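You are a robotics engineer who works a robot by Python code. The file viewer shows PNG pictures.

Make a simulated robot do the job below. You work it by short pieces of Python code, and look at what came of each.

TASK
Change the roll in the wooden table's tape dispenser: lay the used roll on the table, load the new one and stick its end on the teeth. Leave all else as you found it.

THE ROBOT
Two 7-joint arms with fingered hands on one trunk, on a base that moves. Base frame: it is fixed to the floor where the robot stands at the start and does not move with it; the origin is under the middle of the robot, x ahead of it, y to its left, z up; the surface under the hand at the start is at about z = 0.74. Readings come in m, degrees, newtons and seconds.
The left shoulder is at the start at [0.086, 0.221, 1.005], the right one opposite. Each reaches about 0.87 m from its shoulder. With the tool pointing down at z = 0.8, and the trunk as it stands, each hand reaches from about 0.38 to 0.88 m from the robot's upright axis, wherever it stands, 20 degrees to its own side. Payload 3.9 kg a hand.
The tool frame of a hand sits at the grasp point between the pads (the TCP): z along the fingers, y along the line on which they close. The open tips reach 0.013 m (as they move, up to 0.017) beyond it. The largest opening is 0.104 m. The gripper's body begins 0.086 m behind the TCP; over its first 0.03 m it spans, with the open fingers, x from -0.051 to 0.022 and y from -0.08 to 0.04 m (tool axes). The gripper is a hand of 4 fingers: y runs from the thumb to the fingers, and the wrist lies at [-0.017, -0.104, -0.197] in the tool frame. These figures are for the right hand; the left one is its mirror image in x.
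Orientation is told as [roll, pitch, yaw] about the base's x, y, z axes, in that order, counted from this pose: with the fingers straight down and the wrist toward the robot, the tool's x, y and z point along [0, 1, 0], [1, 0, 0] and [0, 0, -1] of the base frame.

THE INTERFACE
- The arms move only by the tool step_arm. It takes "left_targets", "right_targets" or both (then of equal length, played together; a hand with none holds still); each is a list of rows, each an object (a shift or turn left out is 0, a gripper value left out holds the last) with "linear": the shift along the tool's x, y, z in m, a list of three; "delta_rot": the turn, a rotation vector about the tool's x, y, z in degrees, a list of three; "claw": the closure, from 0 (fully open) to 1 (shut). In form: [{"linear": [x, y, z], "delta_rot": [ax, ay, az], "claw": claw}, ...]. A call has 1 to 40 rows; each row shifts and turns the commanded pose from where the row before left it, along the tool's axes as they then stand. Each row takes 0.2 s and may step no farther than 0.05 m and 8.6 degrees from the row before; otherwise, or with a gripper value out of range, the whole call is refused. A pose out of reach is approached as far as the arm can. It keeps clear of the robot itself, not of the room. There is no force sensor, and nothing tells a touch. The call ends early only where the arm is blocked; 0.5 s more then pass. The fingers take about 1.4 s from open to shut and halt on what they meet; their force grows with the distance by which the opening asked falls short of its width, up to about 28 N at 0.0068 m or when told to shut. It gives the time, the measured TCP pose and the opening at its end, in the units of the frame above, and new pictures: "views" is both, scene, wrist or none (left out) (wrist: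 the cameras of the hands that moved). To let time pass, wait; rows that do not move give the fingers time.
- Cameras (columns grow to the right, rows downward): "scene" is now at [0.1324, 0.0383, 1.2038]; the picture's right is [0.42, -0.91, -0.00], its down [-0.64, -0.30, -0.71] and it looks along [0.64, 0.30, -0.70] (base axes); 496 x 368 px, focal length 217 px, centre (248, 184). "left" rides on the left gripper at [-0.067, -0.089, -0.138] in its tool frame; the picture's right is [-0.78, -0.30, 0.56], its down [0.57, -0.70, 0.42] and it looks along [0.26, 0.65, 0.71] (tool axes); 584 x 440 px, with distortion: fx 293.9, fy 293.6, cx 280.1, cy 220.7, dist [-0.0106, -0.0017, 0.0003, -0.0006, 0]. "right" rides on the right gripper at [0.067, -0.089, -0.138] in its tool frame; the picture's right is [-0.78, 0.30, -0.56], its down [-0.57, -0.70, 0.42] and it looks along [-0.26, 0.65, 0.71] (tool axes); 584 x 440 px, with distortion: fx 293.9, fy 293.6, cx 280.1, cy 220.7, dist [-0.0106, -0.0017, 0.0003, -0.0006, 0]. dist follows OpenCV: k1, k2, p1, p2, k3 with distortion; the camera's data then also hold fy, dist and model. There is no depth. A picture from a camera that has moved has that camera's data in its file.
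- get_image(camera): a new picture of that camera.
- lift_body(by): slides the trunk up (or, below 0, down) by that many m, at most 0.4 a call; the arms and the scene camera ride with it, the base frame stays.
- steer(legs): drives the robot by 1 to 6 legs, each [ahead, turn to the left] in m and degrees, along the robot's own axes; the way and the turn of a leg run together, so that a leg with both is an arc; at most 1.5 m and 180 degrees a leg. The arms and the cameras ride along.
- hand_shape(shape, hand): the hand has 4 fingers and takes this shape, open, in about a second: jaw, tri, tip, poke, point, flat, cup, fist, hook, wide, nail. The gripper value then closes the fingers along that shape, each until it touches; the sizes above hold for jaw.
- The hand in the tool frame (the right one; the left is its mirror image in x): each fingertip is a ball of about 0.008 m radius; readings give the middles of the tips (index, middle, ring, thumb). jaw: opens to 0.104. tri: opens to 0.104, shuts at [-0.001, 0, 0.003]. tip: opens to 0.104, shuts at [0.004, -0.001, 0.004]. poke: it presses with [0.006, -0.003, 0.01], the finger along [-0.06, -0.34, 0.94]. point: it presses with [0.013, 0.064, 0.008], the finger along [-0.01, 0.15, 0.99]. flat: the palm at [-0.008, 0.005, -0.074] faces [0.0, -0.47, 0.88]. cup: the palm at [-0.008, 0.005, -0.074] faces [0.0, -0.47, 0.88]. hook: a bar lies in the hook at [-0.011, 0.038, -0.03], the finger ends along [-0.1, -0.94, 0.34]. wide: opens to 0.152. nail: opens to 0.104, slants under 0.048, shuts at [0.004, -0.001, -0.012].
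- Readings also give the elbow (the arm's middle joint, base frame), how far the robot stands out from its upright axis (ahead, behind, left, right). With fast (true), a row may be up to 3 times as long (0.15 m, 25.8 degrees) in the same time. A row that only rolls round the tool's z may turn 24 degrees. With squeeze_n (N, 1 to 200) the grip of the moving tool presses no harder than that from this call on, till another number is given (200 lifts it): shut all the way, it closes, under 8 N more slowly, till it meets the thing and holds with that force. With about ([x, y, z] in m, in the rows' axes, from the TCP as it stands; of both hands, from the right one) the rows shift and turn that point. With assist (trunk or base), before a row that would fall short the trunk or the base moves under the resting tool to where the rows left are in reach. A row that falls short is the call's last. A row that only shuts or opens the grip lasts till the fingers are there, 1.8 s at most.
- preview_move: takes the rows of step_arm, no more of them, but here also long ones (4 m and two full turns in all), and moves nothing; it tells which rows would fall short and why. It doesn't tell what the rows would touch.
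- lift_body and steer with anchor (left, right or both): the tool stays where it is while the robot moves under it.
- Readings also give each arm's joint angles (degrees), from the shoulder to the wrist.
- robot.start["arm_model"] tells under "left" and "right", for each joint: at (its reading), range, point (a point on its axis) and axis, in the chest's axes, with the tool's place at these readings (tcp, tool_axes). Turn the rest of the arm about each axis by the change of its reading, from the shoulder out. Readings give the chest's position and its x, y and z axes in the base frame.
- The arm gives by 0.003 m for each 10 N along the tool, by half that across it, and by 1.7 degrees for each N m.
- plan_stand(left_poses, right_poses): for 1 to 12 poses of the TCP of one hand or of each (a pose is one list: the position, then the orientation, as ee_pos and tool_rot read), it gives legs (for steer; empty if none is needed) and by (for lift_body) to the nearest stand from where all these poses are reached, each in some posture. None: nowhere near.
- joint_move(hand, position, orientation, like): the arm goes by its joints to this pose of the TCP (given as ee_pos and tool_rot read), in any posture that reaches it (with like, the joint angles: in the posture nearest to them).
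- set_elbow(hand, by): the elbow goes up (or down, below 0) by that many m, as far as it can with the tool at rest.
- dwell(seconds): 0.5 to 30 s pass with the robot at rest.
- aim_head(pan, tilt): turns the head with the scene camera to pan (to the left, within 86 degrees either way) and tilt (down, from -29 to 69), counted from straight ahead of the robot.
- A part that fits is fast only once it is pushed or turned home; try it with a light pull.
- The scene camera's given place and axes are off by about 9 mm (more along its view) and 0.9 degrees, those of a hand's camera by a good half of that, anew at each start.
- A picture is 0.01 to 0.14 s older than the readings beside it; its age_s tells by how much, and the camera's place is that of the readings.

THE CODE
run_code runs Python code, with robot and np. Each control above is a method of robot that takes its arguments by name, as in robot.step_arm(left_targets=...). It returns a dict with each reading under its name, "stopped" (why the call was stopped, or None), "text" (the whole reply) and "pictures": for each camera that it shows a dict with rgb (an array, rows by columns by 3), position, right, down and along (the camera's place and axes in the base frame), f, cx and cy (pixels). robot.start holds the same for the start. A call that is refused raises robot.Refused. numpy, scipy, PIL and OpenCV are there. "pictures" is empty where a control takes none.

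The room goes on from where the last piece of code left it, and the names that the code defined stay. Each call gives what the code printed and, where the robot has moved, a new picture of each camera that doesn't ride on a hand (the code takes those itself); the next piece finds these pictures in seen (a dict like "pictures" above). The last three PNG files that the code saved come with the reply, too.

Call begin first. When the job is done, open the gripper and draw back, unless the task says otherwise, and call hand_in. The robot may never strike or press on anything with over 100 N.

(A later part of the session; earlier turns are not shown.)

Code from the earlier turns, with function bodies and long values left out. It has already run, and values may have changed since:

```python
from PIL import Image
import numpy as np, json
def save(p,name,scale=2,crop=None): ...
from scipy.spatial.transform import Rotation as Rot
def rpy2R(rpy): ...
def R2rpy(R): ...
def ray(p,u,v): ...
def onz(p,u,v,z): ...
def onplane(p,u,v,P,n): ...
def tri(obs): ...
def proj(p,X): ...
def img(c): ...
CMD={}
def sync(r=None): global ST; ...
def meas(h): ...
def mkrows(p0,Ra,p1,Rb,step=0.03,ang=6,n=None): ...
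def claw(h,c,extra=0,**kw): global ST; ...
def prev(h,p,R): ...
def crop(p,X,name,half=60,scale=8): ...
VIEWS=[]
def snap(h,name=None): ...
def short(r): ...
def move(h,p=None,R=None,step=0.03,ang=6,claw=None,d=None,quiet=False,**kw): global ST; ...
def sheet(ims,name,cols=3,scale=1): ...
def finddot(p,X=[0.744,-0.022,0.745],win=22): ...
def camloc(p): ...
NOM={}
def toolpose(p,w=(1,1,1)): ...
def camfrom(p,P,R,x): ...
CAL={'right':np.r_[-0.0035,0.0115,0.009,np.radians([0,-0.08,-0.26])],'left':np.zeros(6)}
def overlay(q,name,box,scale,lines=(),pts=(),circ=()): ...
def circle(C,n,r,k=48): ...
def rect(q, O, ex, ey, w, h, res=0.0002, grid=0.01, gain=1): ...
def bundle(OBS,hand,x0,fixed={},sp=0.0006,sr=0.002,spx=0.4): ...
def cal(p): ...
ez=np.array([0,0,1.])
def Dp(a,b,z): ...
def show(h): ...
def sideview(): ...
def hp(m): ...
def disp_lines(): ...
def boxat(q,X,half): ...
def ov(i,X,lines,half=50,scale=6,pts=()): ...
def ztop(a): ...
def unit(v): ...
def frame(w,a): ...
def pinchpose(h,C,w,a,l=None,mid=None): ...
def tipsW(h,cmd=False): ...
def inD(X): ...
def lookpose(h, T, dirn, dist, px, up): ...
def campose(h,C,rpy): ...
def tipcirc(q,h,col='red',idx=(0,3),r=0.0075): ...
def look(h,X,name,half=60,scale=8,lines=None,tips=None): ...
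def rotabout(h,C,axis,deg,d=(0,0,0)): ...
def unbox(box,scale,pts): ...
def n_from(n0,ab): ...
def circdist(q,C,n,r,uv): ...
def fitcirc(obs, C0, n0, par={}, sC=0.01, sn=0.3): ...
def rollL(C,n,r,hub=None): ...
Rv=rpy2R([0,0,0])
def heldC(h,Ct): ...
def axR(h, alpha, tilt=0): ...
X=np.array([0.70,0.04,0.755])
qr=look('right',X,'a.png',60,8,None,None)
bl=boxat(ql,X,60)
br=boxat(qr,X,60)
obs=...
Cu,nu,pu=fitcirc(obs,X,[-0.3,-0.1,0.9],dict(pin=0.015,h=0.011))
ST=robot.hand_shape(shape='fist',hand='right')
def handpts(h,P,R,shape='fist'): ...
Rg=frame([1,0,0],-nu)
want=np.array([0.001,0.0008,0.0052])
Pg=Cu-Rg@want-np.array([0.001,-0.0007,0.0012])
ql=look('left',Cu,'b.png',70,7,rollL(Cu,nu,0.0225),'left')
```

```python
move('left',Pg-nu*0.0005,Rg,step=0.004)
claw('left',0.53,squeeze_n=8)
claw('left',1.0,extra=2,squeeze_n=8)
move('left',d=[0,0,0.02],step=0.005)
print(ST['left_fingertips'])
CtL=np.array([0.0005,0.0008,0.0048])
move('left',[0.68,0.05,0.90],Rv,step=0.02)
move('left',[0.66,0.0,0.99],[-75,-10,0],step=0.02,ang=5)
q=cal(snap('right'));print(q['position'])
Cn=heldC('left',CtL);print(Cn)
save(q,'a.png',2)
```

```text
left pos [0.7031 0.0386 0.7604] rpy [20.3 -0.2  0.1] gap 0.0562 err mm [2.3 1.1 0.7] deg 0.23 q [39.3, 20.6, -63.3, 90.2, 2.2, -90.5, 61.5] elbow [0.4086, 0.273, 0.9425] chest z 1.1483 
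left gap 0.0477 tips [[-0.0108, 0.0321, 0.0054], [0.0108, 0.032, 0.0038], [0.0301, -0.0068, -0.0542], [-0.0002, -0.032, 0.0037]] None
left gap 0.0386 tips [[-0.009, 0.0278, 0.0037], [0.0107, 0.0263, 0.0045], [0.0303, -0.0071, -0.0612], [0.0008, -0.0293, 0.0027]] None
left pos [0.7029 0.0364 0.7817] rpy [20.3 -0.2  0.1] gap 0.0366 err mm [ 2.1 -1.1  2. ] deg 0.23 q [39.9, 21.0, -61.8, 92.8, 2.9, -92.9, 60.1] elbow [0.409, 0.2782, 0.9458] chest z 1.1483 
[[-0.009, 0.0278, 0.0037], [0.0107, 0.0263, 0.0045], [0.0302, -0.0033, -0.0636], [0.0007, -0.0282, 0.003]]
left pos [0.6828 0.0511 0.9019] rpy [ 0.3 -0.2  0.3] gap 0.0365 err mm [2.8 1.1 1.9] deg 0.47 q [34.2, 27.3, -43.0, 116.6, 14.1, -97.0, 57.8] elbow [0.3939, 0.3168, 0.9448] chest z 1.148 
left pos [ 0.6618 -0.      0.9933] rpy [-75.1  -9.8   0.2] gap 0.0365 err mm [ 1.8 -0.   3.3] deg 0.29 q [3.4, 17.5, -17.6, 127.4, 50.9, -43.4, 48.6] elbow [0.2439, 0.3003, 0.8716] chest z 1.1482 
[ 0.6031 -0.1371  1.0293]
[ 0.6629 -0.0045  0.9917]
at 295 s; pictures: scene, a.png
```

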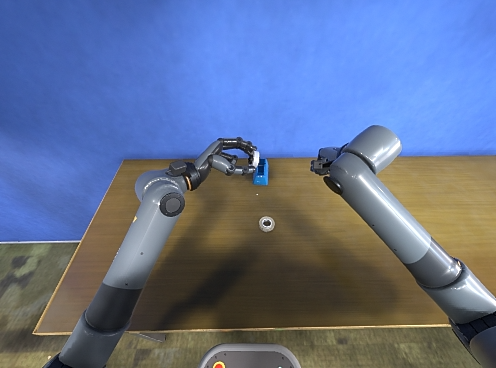

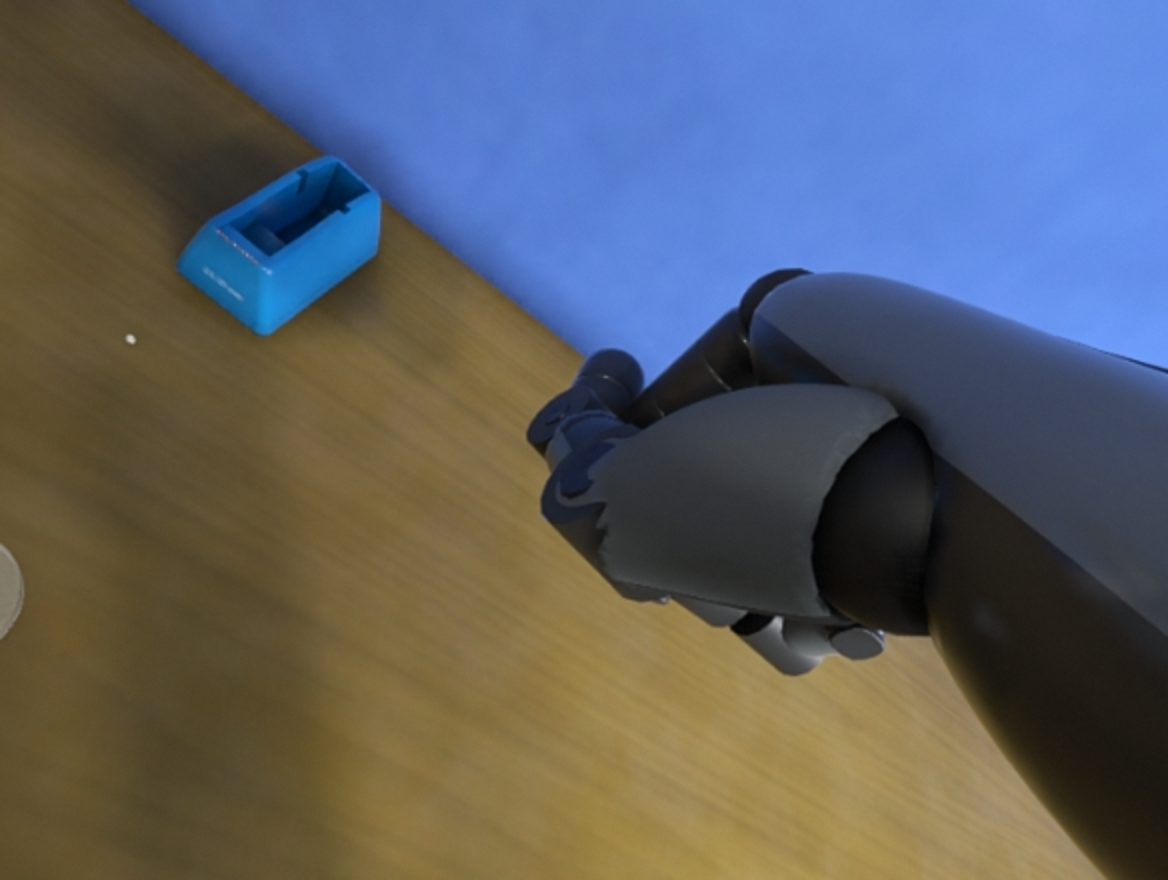

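```python
def lookx(h,T,dirn,dist,px,xdir):
    c,Rc=NOM[h];c=c+CAL[h][:3]
    dt=unit(Rc@np.array([(px[0]-280.1)/293.9,(px[1]-220.7)/293.6,1]))
    R=frame(dirn,xdir)@frame(dt,[1,0,0]).T
    return np.array(T)-unit(dirn)*dist-R@c,R
RLm=meas('left')[1]
P,R=lookx('right',Cn,RLm[:,0],0.08,(110,220),-RLm[:,2]);print(P,R2rpy(R),R.T@(Cn-P))
prev('right',P,R)
move('right',P+[0,-0.06,0.02],R,step=0.02)
move('right',P,R,step=0.01)
def gam(name,g=0.55):
    im=np.array(Image.open(name));Image.fromarray((255*(im/255.)**g).astype(np.uint8)).save(name)
q=look('right',Cn,'a.png',105,5);gam('a.png')
move('left',R=Rot.from_rotvec(-RLm[:,1]*np.radians(-25)).as_matrix()@CMD['left'][1],ang=4)
Cn2=heldC('left',CtL)
q=look('right',Cn2,'b.png',105,5);gam('b.png')
```

```text
[ 0.6913 -0.0727  0.9178] [ 5.7895 14.8786  2.6608] [ 0.0756 -0.0433 -0.0577]
every row is in reach
right fingertips at the last pose, as now bent (base frame): [[0.69, -0.069, 0.967], [0.7, -0.087, 0.973], [0.698, -0.107, 0.976], [0.732, -0.049, 0.942]]
right pos [ 0.6904 -0.1293  0.9377] rpy [ 5.8 15.3  3.1] gap 0.0 err mm [-0.9  3.4 -0.1] deg 0.61 q [35.7, 29.5, -23.1, 112.4, 37.8, -106.2, 44.3] elbow [0.3985, -0.3303, 0.9573] chest z 1.1482 
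right pos [ 0.6921 -0.0708  0.9179] rpy [ 5.9 15.2  3.1] gap 0.0 err mm [0.8 1.9 0.1] deg 0.53 q [38.2, 24.2, -30.3, 109.0, 33.2, -104.1, 49.3] elbow [0.4126, -0.3075, 0.956] chest z 1.1482 
left pos [ 0.6622 -0.0009  0.9904] rpy [-49.6  -9.8  -0.3] gap 0.036 err mm [ 2.2 -0.9  0.4] deg 0.43 q [12.8, 20.4, -24.1, 131.1, 27.0, -64.0, 59.1] elbow [0.2943, 0.3101, 0.8873] chest z 1.1482
at 300 s; pictures: scene, a.png, b.png
```

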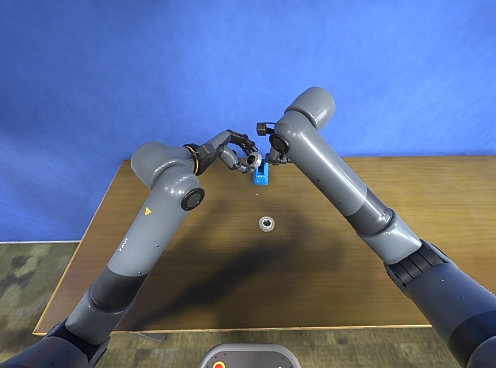

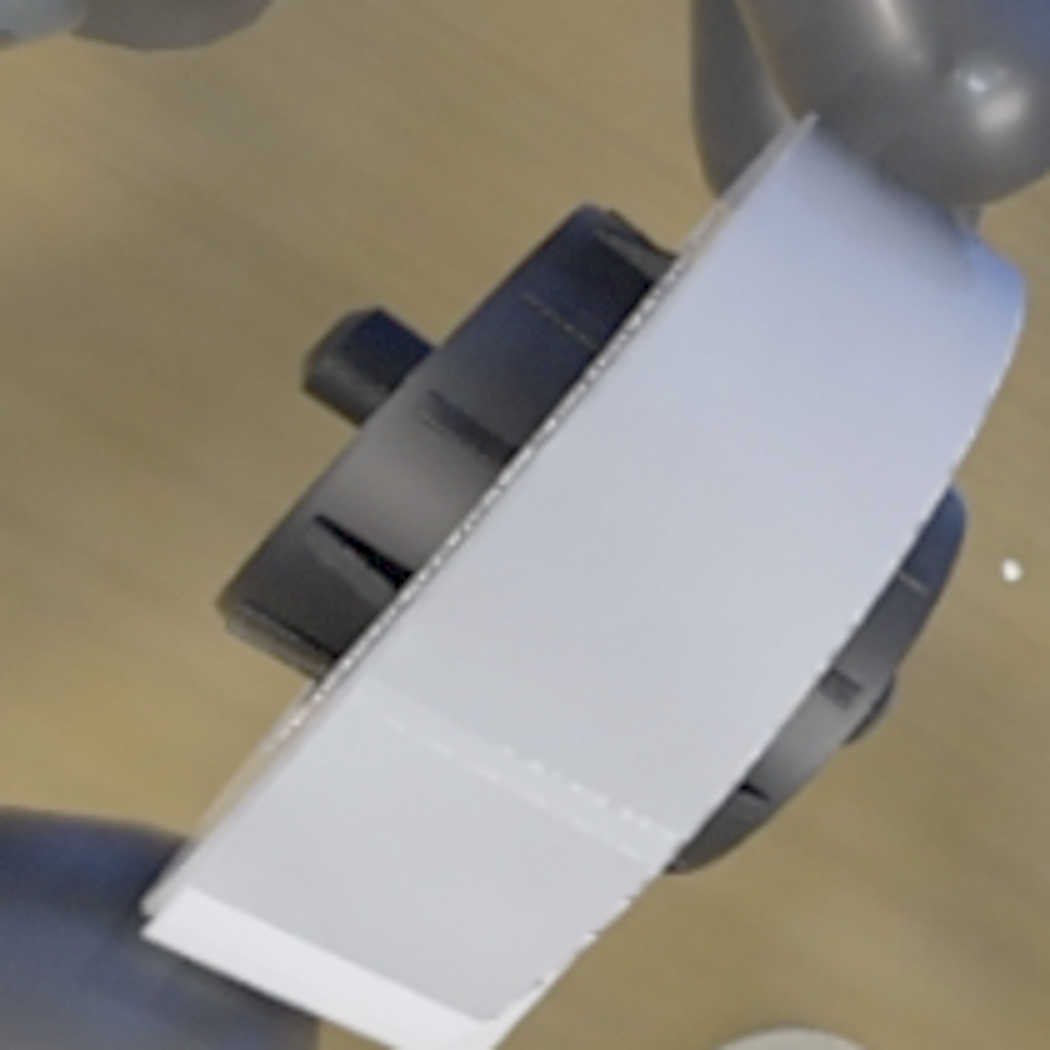

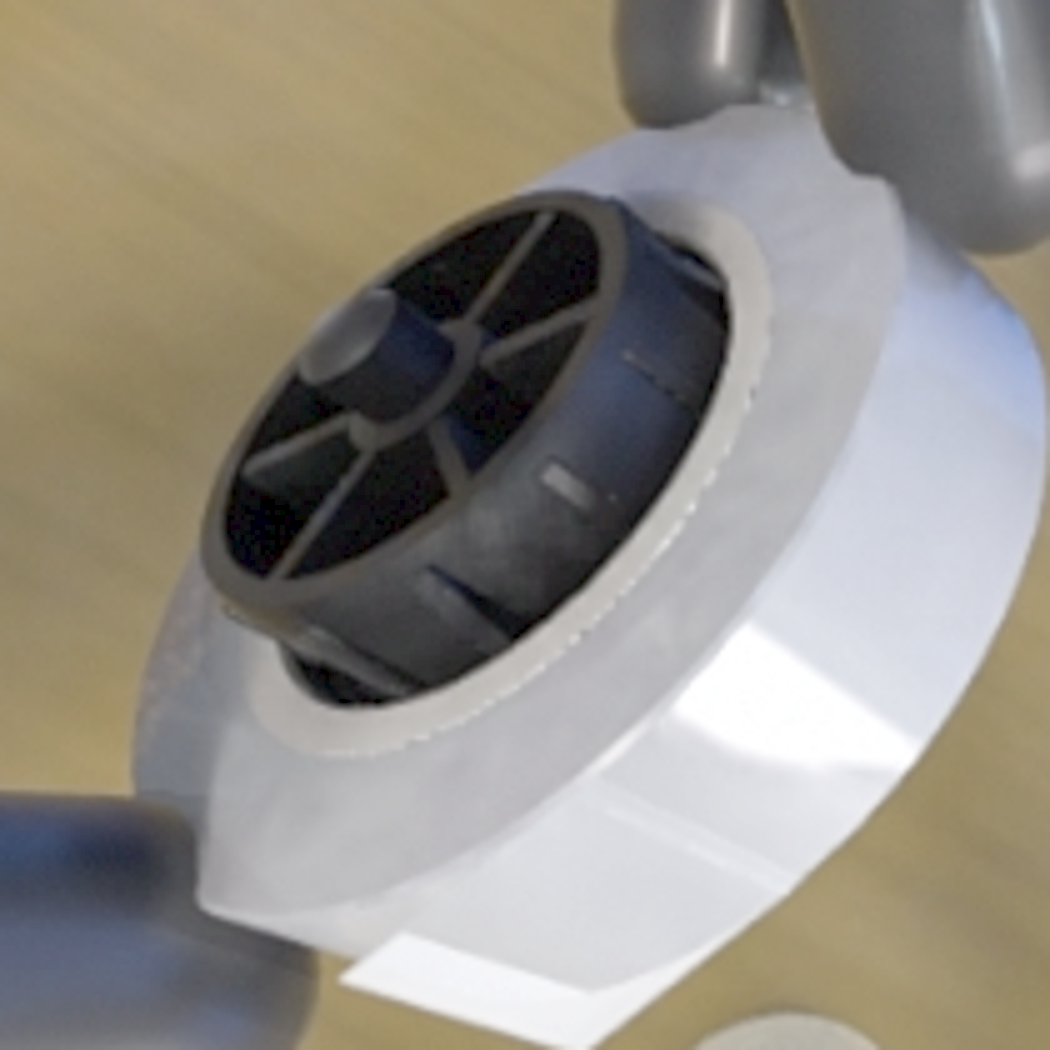

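```python
move('right',d=[0,-0.10,0.0],step=0.02,quiet=True)
move('right',[0.68,-0.25,0.88],[30,-10,10],step=0.02)
NC=np.array([0.628,-0.0533,0.7485])
move('left',[0.65,-0.02,0.90],Rv,step=0.02,ang=5)
move('left',NC+[0,0,0.035]-Rv@CtL,Rv,step=0.015)
move('right',[0.66,-0.155,0.80],[55,-15,20],step=0.02)
Cn=heldC('left',CtL)
def newL(C,n=ez): return [(circle(C+n*o,n,0.0242),'lime') for o in(0.006,-0.006)]+[(circle(C+n*0.006,n,r),'lime') for r in(0.0128,0.01525)]
ql=look('left',NC+[0,0,0.018],'b.png',80,6,rollL(Cn,ez,0.0225)+newL(NC),None)
qr=look('right',NC+[0,0,0.018],'a.png',70,7,rollL(Cn,ez,0.0225)+newL(NC),None)
```

```text
right pos [ 0.6797 -0.2493  0.8803] rpy [ 30.  -10.1  10.4] gap 0.0 err mm [-0.3  0.7  0.3] deg 0.41 q [2.4, 29.5, 6.3, 117.8, 59.0, -70.1, 9.9] elbow [0.2398, -0.3678, 0.8987] chest z 1.1482 
left pos [ 0.6512 -0.019   0.902 ] rpy [ 0.2  0.3 -0.2] gap 0.0373 err mm [1.2 1.  2. ] deg 0.41 q [37.0, 18.1, -49.6, 114.2, 8.8, -102.3, 62.5] elbow [0.4026, 0.2674, 0.9335] chest z 1.1459 
left pos [ 0.6283 -0.0529  0.7903] rpy [ 0.1  0.2 -0.2] gap 0.0373 err mm [1.1 0.9 2. ] deg 0.3 q [31.0, 17.0, -61.6, 104.8, 0.3, -89.6, 71.2] elbow [0.3724, 0.2656, 0.9112] chest z 1.1477 
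right pos [ 0.6593 -0.1531  0.8015] rpy [ 55.2 -15.1  19.9] gap 0.0 err mm [-0.7  1.9  1.5] deg 0.22 q [3.8, 18.7, 4.7, 97.9, 85.8, -69.7, -13.7] elbow [0.249, -0.3189, 0.8768] chest z 1.1477
at 310 s; pictures: scene, b.png, a.png
```

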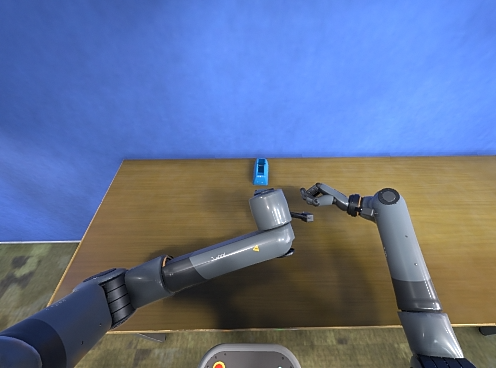

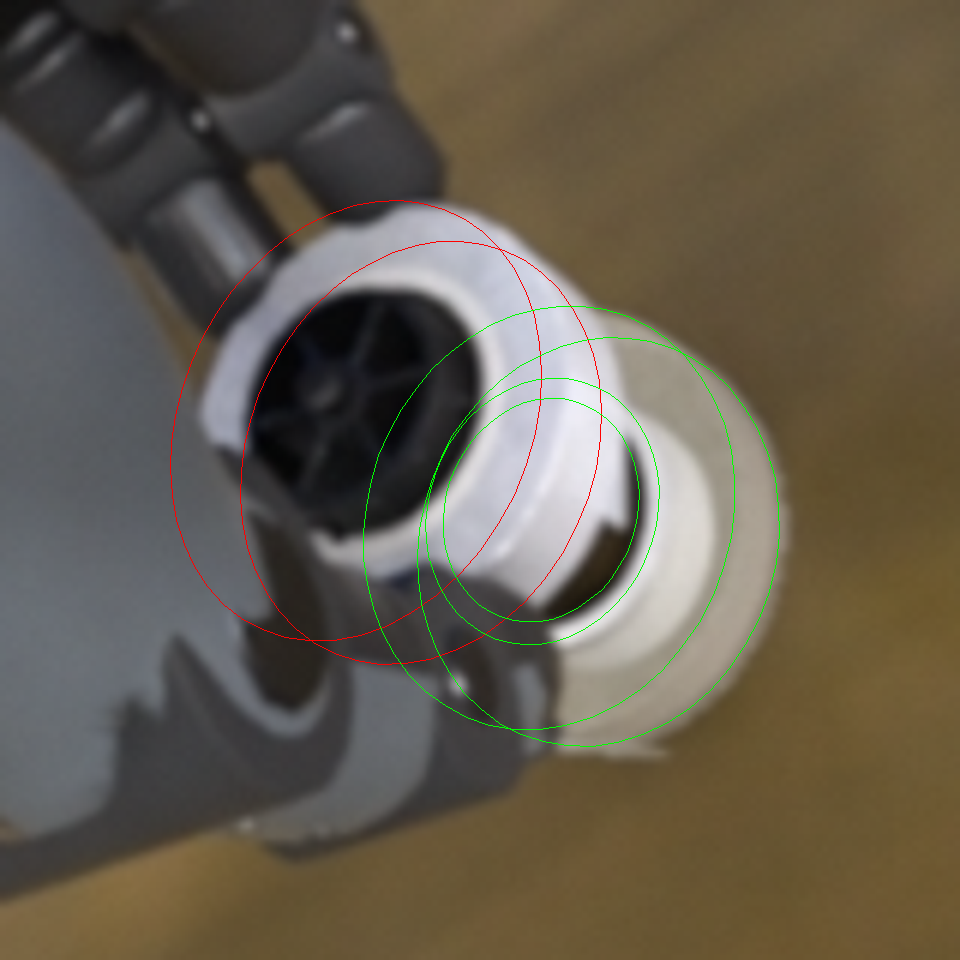

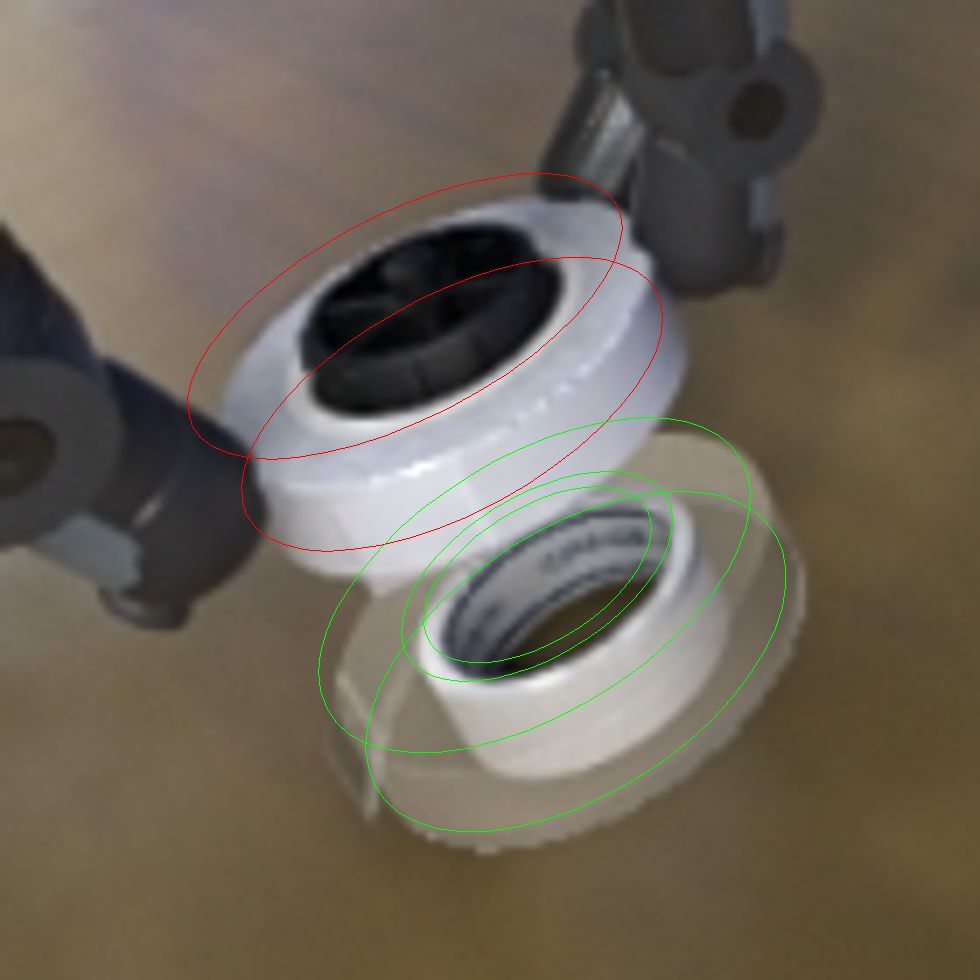

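```python
Xc=NC+[0,0,0.018];bl=boxat(ql,Xc,80);br=boxat(qr,Xc,70)
U=lambda b,s,p:unbox(b,s,p)
obsU=[(ql,U(bl,6,[(410,205),(300,250),(222,335),(201,410),(510,260),(555,350),(545,470),(505,550)]),0.006,0.0225),(ql,U(bl,6,[(560,272),(610,335),(585,545),(540,603)]),-0.006,0.0225),(ql,U(bl,6,[(325,392)]),0.0148,0),
(qr,U(br,7,[(222,410),(330,290),(450,215),(560,195),(652,290),(550,400),(400,473),(290,478)]),0.006,0.0225),(qr,U(br,7,[(685,350),(640,445),(330,573)]),-0.006,0.0225),(qr,U(br,7,[(405,268)]),0.0148,0)]
obsN=[(ql,U(bl,6,[(645,490),(625,570),(570,615)]),0.006,0.0128),(ql,U(bl,6,[(667,490),(640,590),(570,638)]),0.006,0.01525),(ql,U(bl,6,[(787,520),(740,670),(640,742)]),-0.006,0.0242),(ql,U(bl,6,[(620,312),(700,365)]),0.006,0.0242),
(qr,U(br,7,[(443,635),(500,680),(600,640),(672,535),(620,503),(520,540)]),0.006,0.0128),(qr,U(br,7,[(418,640),(490,700),(695,535)]),0.006,0.01525),(qr,U(br,7,[(540,777),(680,715),(730,625)]),-0.006,0.01525),(qr,U(br,7,[(805,580),(700,755),(490,853)]),-0.006,0.0242),(qr,U(br,7,[(690,435),(768,510),(338,680)]),0.006,0.0242)]
Cu,nu,_=fitcirc(obsU,Cn,ez);Cw,nw,_=fitcirc(obsN,NC,ez,sn=0.005)
print('diff',Cu-Cw)
fitcirc(obsU[:3],Cn,ez,sC=0.003);fitcirc(obsU[3:],Cn,ez,sC=0.003);fitcirc(obsN[4:],NC,ez,sn=0.005,sC=0.003)
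```

```text
C [ 0.6309 -0.0524  0.7804] n [-0.0152 -0.0078  0.9999] {} rms px 0.7 sd mm [0.2 0.3 0.3] deg [0.9 0.5]
C [ 0.629  -0.0533  0.7449] n [0.0009 0.0013 1.    ] {} rms px 0.45 sd mm [0.2 0.2 0.3] deg [0.3 0.3]
diff [0.0019 0.0009 0.0355]
C [ 0.6309 -0.0525  0.7805] n [-0.0436  0.0335  0.9985] {} rms px 0.63 sd mm [0.7 0.4 1.1] deg [1.  0.8]
C [ 0.6308 -0.0521  0.7805] n [ 0.0031 -0.0318  0.9995] {} rms px 0.54 sd mm [0.3 1.5 0.9] deg [0.9 0.7]
C [ 0.6283 -0.0559  0.7469] n [0.0008 0.0019 1.    ] {} rms px 0.4 sd mm [0.3 1.  0.8] deg [0.3 0.3]
at 310 s; pictures: none, as the robot has not moved
```

```python
move('left',d=[-0.0019,-0.0009,-0.016],step=0.003)
Xc=NC+[0,0,0.01]
ql=look('left',Xc,'b.png',70,7,None,None)
qr=look('right',Xc,'a.png',60,8,None,None)
```

```text
left pos [ 0.6267 -0.0542  0.773 ] rpy [ 0.1  0.3 -0.2] gap 0.0363 err mm [1.4 0.5 0.7] deg 0.37 q [29.9, 17.0, -62.7, 103.1, -0.9, -87.4, 72.0] elbow [0.3671, 0.265, 0.9109] chest z 1.1477
at 311 s; pictures: scene, b.png, a.png
```

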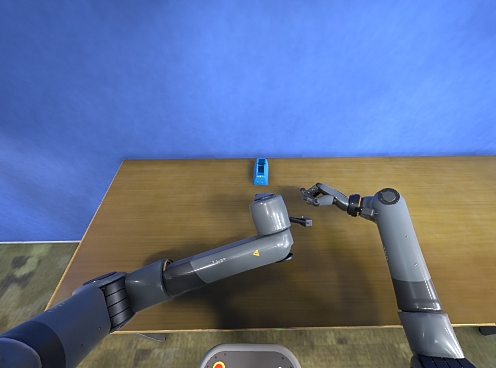

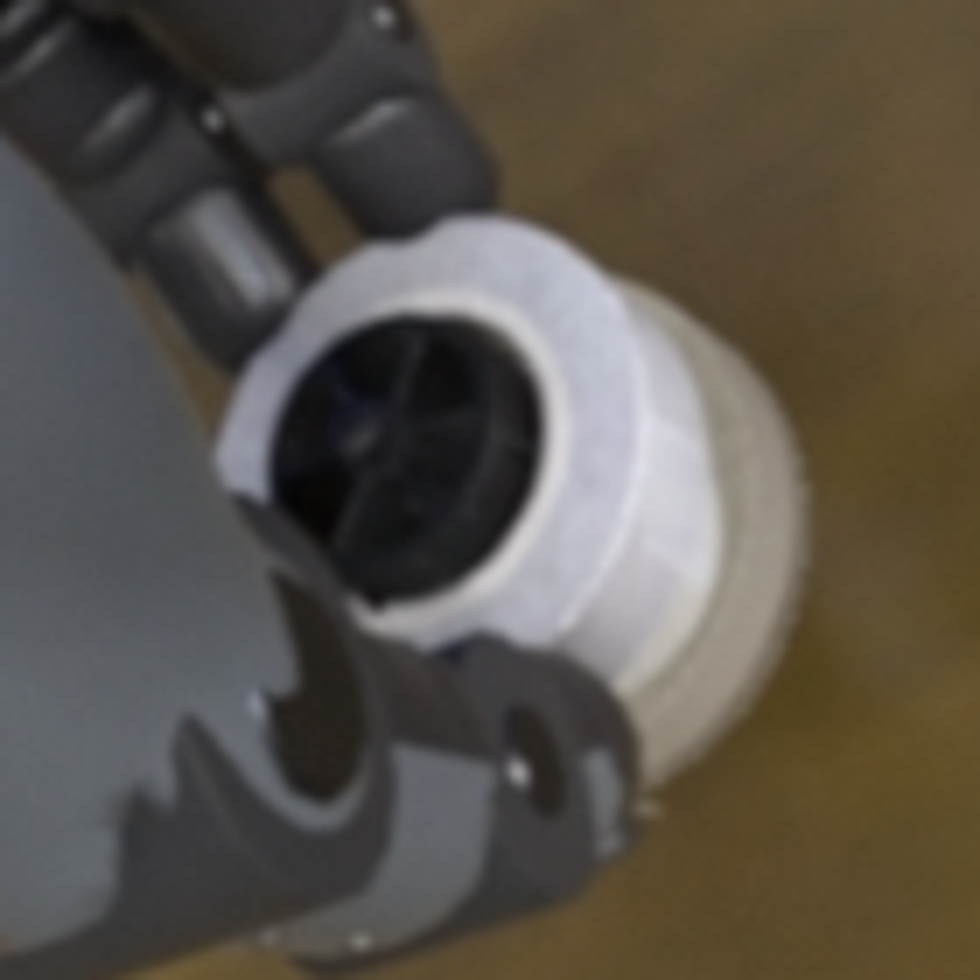

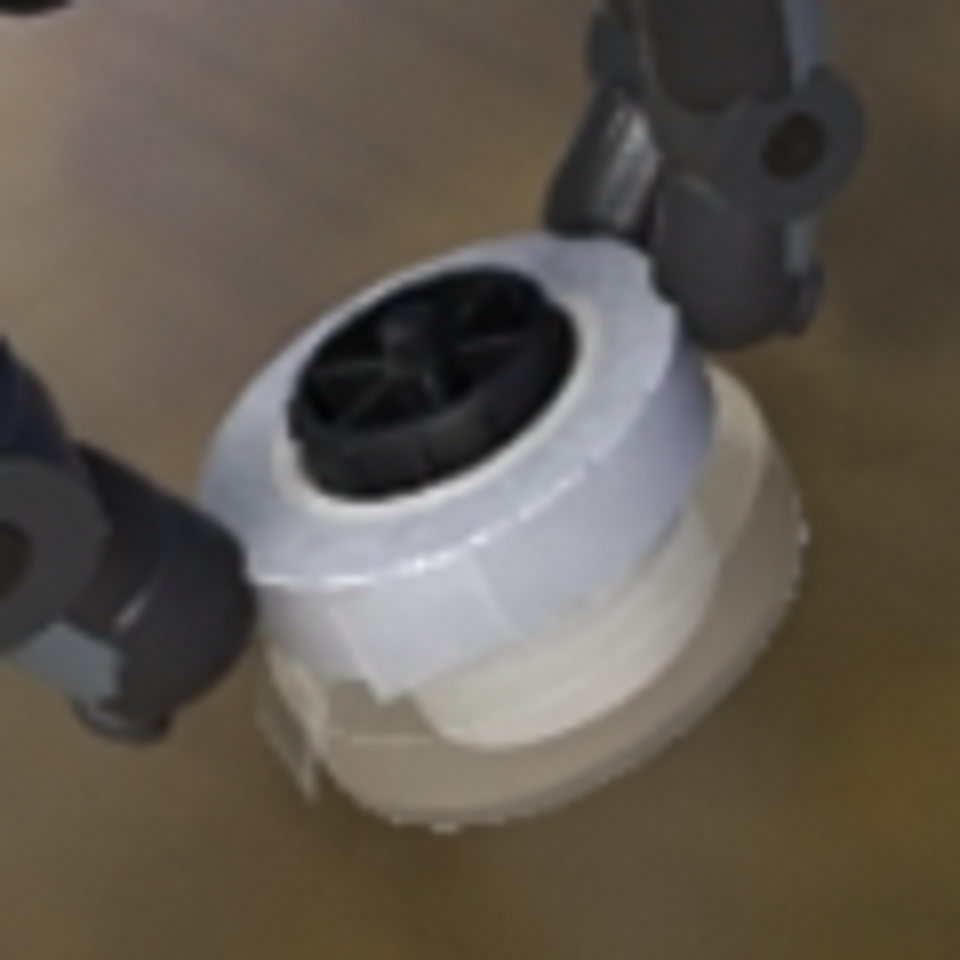

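```python
ims=[];imr=[]
for k,dz in enumerate([0.003,0.002,0.002,0.002]):
    move('left',d=[0,0,-dz],step=0.001)
    snap('left');imr.append(ov(-1,Xc,[],60,4))
    snap('right');ims.append(ov(-1,Xc,[],48,5))
sheet(imr+ims,'a.png',len(ims))
```

```text
left pos [ 0.6267 -0.0538  0.7706] rpy [ 0.1  0.2 -0.2] gap 0.0363 err mm [1.4 0.9 1.3] deg 0.3 q [29.9, 16.9, -62.8, 102.8, -1.1, -87.1, 72.1] elbow [0.3671, 0.265, 0.9109] chest z 1.1477 
left pos [ 0.6263 -0.0541  0.7704] rpy [-0.1  0.  -0.2] gap 0.0361 err mm [1.  0.6 3.1] deg 0.22 q [29.8, 16.9, -62.9, 102.7, -1.2, -86.9, 72.2] elbow [0.3658, 0.2679, 0.9083] chest z 1.1477 
left pos [ 0.6264 -0.0542  0.77  ] rpy [-0.1  0.  -0.2] gap 0.0361 err mm [1.1 0.5 4.7] deg 0.22 q [29.7, 16.9, -62.9, 102.6, -1.2, -86.8, 72.2] elbow [0.3658, 0.2679, 0.9083] chest z 1.1462 
left pos [ 0.627  -0.0543  0.767 ] rpy [-0.1 -0.1 -0.2] gap 0.0362 err mm [1.7 0.4 3.7] deg 0.25 q [29.7, 16.9, -63.0, 102.3, -1.4, -86.5, 72.3] elbow [0.3658, 0.2679, 0.9083] chest z 1.1462
at 314 s; pictures: scene, a.png
```

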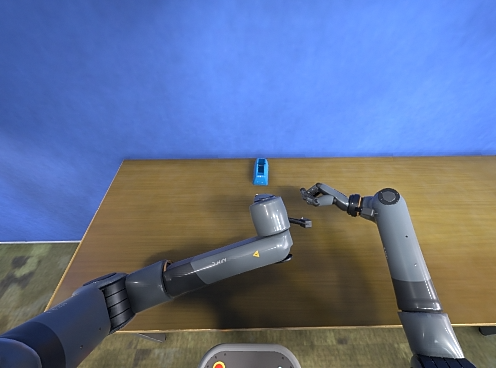

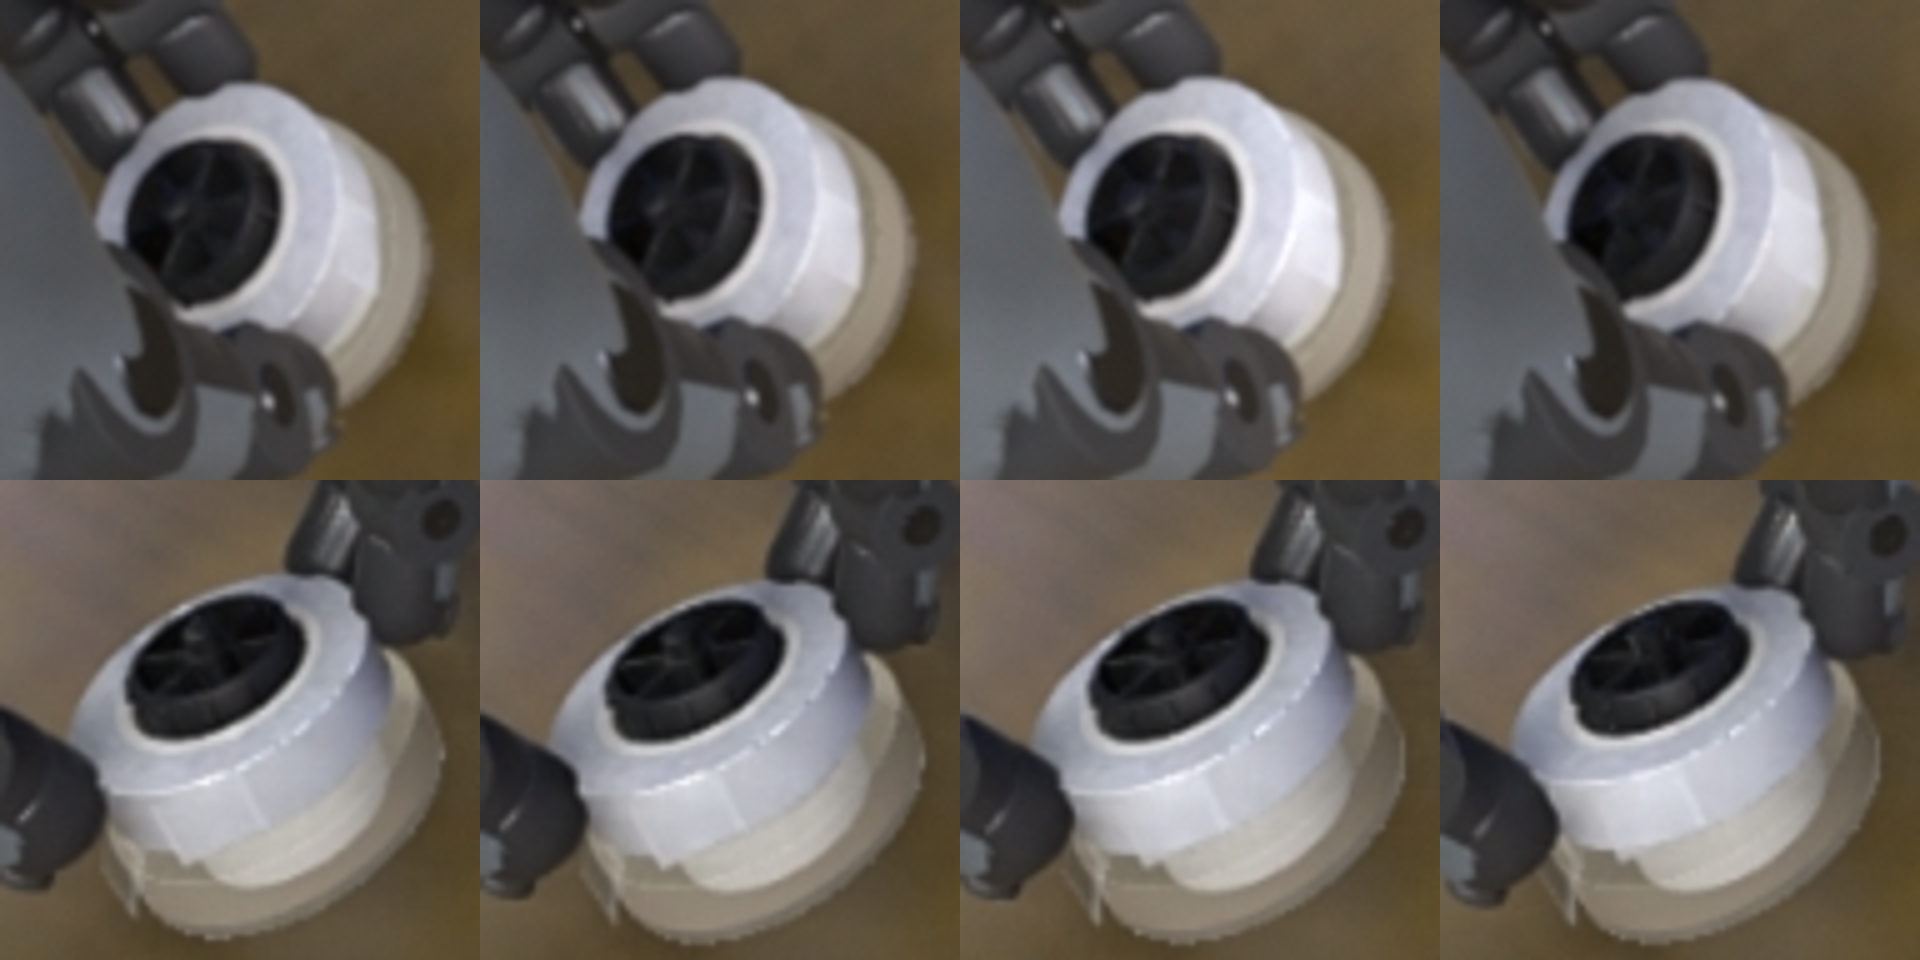

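```python
move('left',d=[0,0,0.004],step=0.001)
ql=look('left',Xc,'b.png',60,8,None,None)
qr=look('right',Xc,'a.png',50,10,None,None)
```

```text
left pos [ 0.6252 -0.0545  0.7685] rpy [ 0.   0.1 -0.2] gap 0.0369 err mm [-0.1  0.2  1.2] deg 0.22 q [29.6, 17.0, -62.8, 102.6, -1.2, -86.8, 72.1] elbow [0.3658, 0.2679, 0.9083] chest z 1.1477
at 315 s; pictures: scene, b.png, a.png
```

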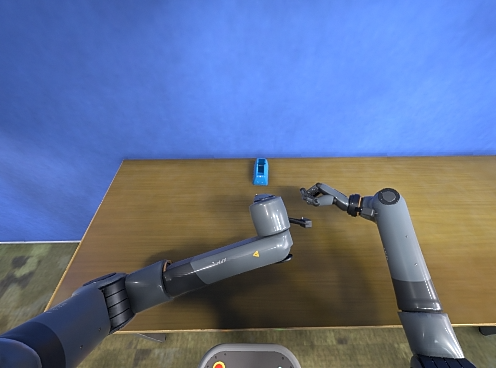

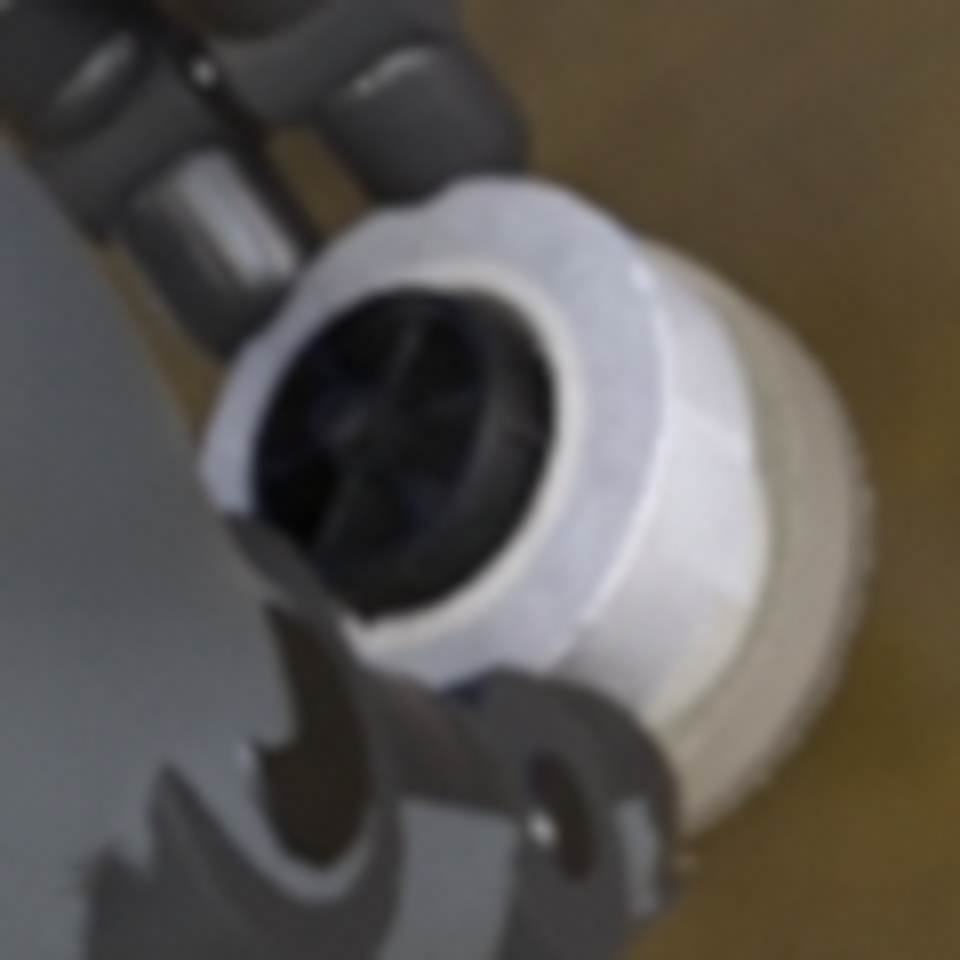

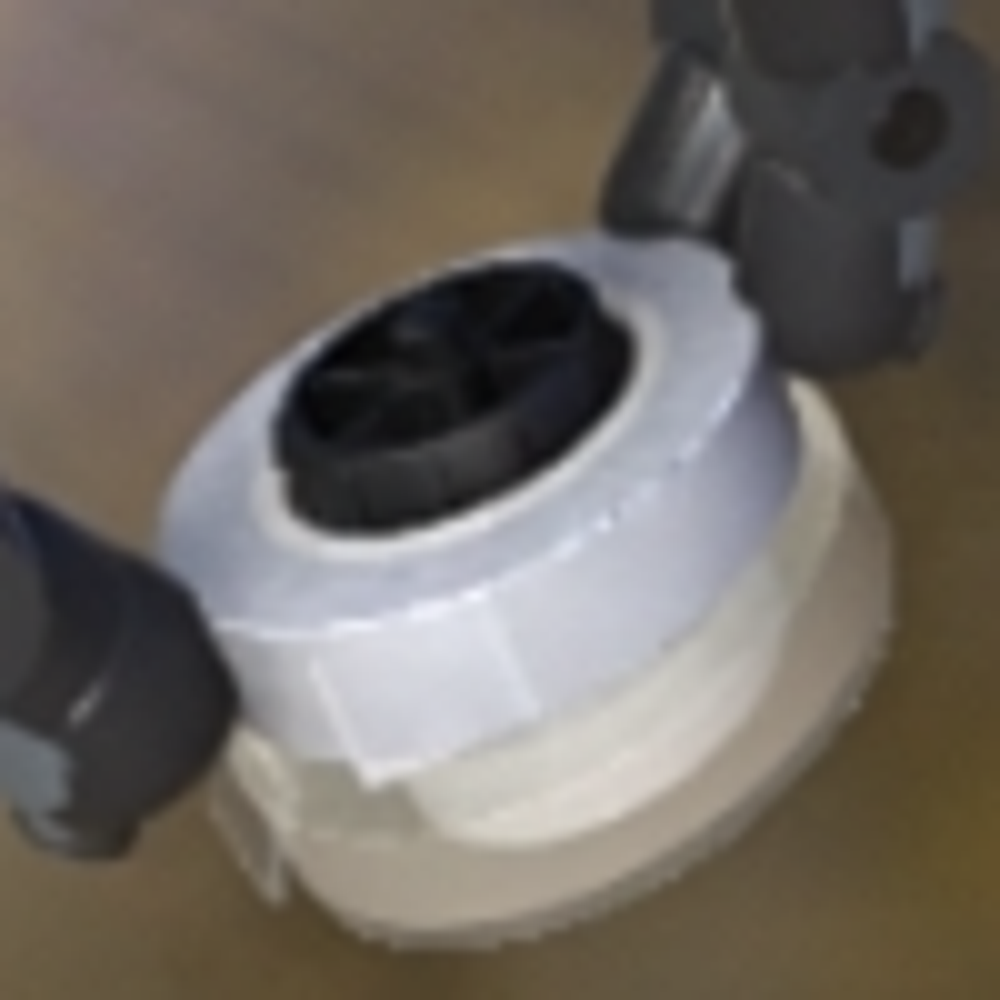

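```python
bl=boxat(ql,Xc,60);br=boxat(qr,Xc,50)
obsU=[(ql,U(bl,8,[(500,177),(300,275),(200,465),(630,235),(664,390),(640,525),(580,620)]),0.006,0.0225),(ql,U(bl,8,[(700,305),(742,390),(650,708)]),-0.006,0.0225),(ql,U(bl,8,[(350,420)]),0.0148,0),
(qr,U(br,10,[(160,530),(250,400),(430,275),(620,233),(758,330),(690,445),(570,550),(400,618),(260,635)]),0.006,0.0225),(qr,U(br,10,[(800,440),(740,560),(640,658),(310,760)]),-0.006,0.0225),(qr,U(br,10,[(415,328)]),0.0148,0)]
obsN=[(ql,U(bl,8,[(874,520),(830,690),(720,810)]),-0.006,0.0242),(ql,U(bl,8,[(660,243),(780,330)]),0.006,0.0242),(ql,U(bl,8,[(768,540),(730,670)]),-0.006,0.01525),
(qr,U(br,10,[(520,850),(700,770),(790,620)]),-0.006,0.01525),(qr,U(br,10,[(892,580),(800,770),(600,905),(440,950)]),-0.006,0.0242),(qr,U(br,10,[(815,385),(850,460),(228,740)]),0.006,0.0242)]
Cu,nu,_=fitcirc(obsU,Cw+[0,0,0.015],ez);Cw2,nw,_=fitcirc(obsN,Cw,ez,sn=0.005)
print('diff',Cu-Cw2,'hub lower end',Cu-nu*0.0115-Cw2)
```

```text
C [ 0.628  -0.0528  0.761 ] n [0.0526 0.0307 0.9981] {} rms px 0.54 sd mm [0.2 0.2 0.2] deg [0.6 0.4]
C [ 0.6278 -0.0534  0.7449] n [0.0008 0.     1.    ] {} rms px 0.57 sd mm [0.2 0.3 0.4] deg [0.3 0.3]
diff [0.0002 0.0006 0.0161] hub lower end [-0.0005  0.0003  0.0047]
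at 315 s; pictures: none, as the robot has not moved
```

```python
claw('left',0.45,extra=1,squeeze_n=6)
move('left',d=[0,0,0.02],step=0.004)
move('left',d=[0,0,0.04],step=0.015)
qr=look('right',Xc,'a.png',50,10,rollL(Cu,nu,0.0225),None)
ql=look('left',Xc,'b.png',50,10,rollL(Cu,nu,0.0225),None)
ST=robot.hand_shape(shape='poke',hand='left')
print(ST['left_fingertips'])
```

```text
left gap 0.0584 tips [[-0.01, 0.0377, 0.0038], [0.0107, 0.0357, 0.0036], [0.0305, -0.0065, -0.0544], [0.0012, -0.0383, 0.003]] None
left pos [ 0.6262 -0.0547  0.7893] rpy [ 0.   0.1 -0.2] gap 0.0584 err mm [0.9 0.  2. ] deg 0.22 q [30.4, 16.5, -61.5, 104.9, -0.4, -89.8, 70.9] elbow [0.37, 0.2667, 0.9105] chest z 1.1478 
left pos [ 0.6265 -0.0552  0.8301] rpy [ 0.   0.  -0.2] gap 0.0584 err mm [ 1.2 -0.5  2.8] deg 0.2 q [32.9, 16.1, -59.2, 109.0, 2.0, -95.5, 69.3] elbow [0.3815, 0.2626, 0.9187] chest z 1.1475 
[[-0.0062, -0.0059, 0.0008], [0.0108, -0.0029, -0.0399], [0.0299, -0.0068, -0.0497], [-0.017, 0.0032, -0.0336]]
at 321 s; pictures: scene, a.png, b.png
```

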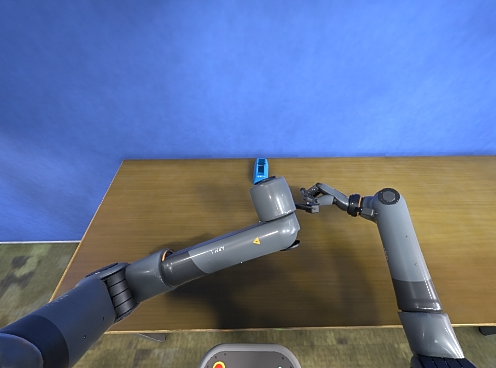

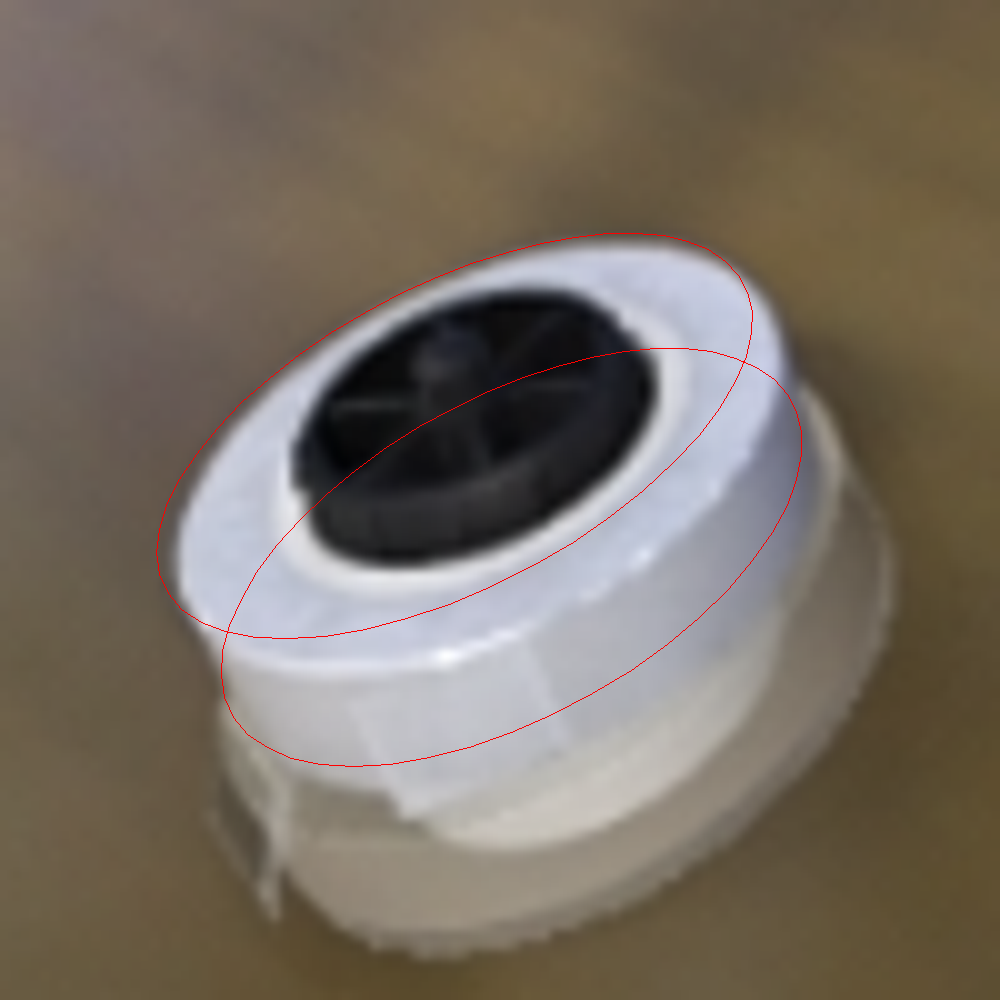

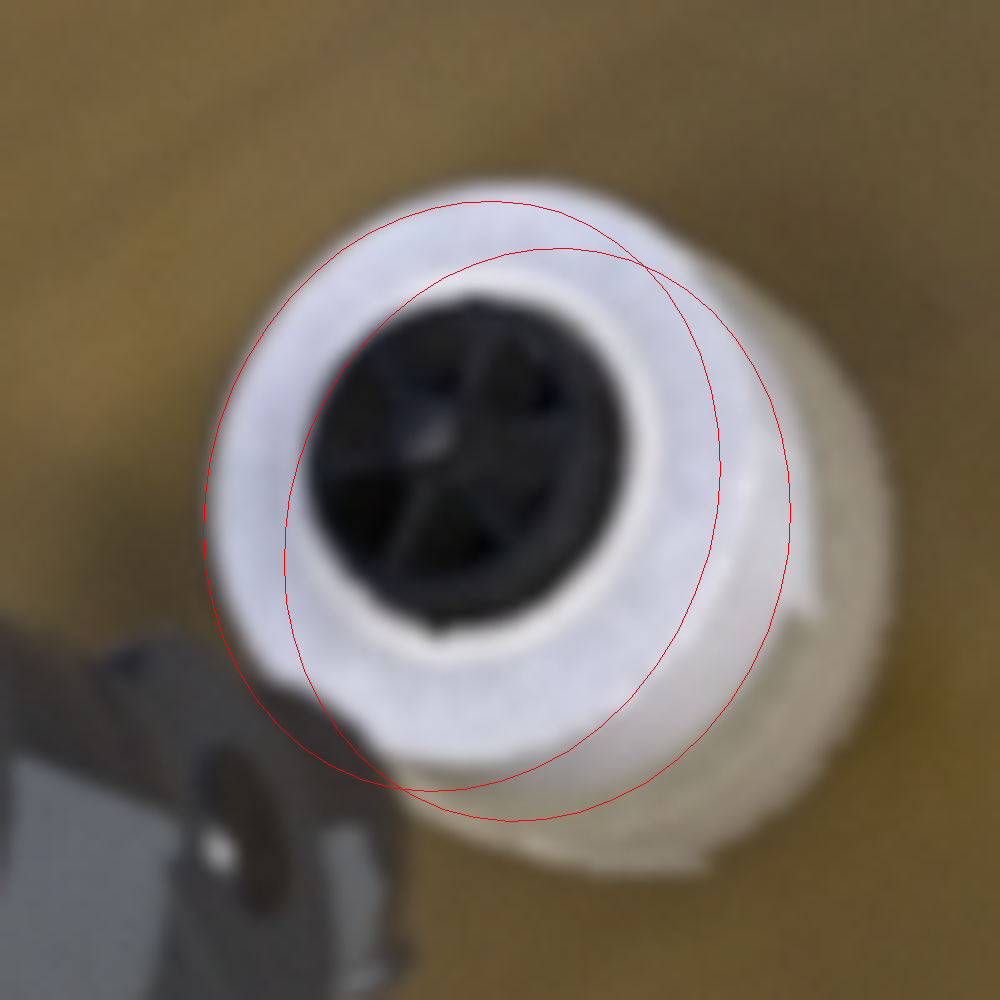

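```python
bl=boxat(ql,Xc,50);br=boxat(qr,Xc,50)
obsU=[(ql,U(bl,10,[(510,178),(350,230),(210,470),(260,660),(450,765),(640,690),(760,450),(680,250)]),0.006,0.0225),(ql,U(bl,10,[(428,438)]),0.0148,0),
(qr,U(br,10,[(175,560),(280,400),(450,280),(630,240),(785,345),(720,480),(570,610),(420,665),(270,672)]),0.006,0.0225),(qr,U(br,10,[(440,352)]),0.0148,0)]
Cu,nu,_=fitcirc(obsU,Cw+[0,0,0.012],ez,sn=0.02);print(Cu-Cw2)
tipL=np.array(ST['left_fingertips'][0])
Rk=frame([0,0,-1],[1,0,0])@frame([0.06,-0.34,0.94],[0,1,0]).T;print(R2rpy(Rk))
# use the left camera's own estimate of the stack, relative to the left tool
Cl,_,_=fitcirc(obsU[:2],Cu,ez,sn=0.01,sC=0.002)
off=ql['P']-CMD['left'][0];print('reading-cmd',off)
T=np.array([Cu[0],Cu[1],0.7605+0.015+0.007+0.006])-np.array([0.001,0,0.0015])
move('left',T+[0,0,0.03]-Rk@tipL,Rk,step=0.015,ang=4)
move('left',T-Rk@tipL,Rk,step=0.008)
def pair(X,hl='left',half=55,sc=7,extra=[],idx=(0,)):
    out=[]
    for h in('left','right'):
        snap(h);q=cal(VIEWS[-1]);out.append(ov(-1,X,extra+(tipcirc(q,hl,'yellow',idx) if hl else []),half,sc))
    return out
sheet(pair(Cu+[0,0,0.012]),'a.png',2);print(tipsW('left')[0])
```

```text
C [ 0.6291 -0.0548  0.7596] n [-0.0059 -0.0305  0.9995] {} rms px 0.59 sd mm [0.3 0.3 0.3] deg [0.7 0.6]
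[ 0.0013 -0.0013  0.0148]
[ -3.6522 -19.8479   0.    ]
C [ 0.6291 -0.055   0.7605] n [-0.0031 -0.0113  0.9999] {} rms px 0.49 sd mm [0.7 0.5 1.3] deg [0.6 1. ]
reading-cmd [ 0.     -0.0012  0.0034]
left pos [ 0.6347 -0.0481  0.8215] rpy [ -3.2 -19.9  -0.2] gap 0.0 err mm [1.2 0.4 2.1] deg 0.43 q [27.3, 23.4, -68.1, 110.3, -21.7, -81.1, 80.8] elbow [0.3546, 0.2998, 0.908] chest z 1.1475 
left pos [ 0.6351 -0.0477  0.791 ] rpy [ -3.2 -19.9  -0.2] gap 0.0 err mm [1.6 0.8 1.6] deg 0.43 q [26.5, 23.8, -69.9, 106.5, -23.5, -77.6, 84.1] elbow [0.3438, 0.3025, 0.9047] chest z 1.1472 
[ 0.6233 -0.0538  0.789 ]
at 324 s; pictures: scene, a.png
```

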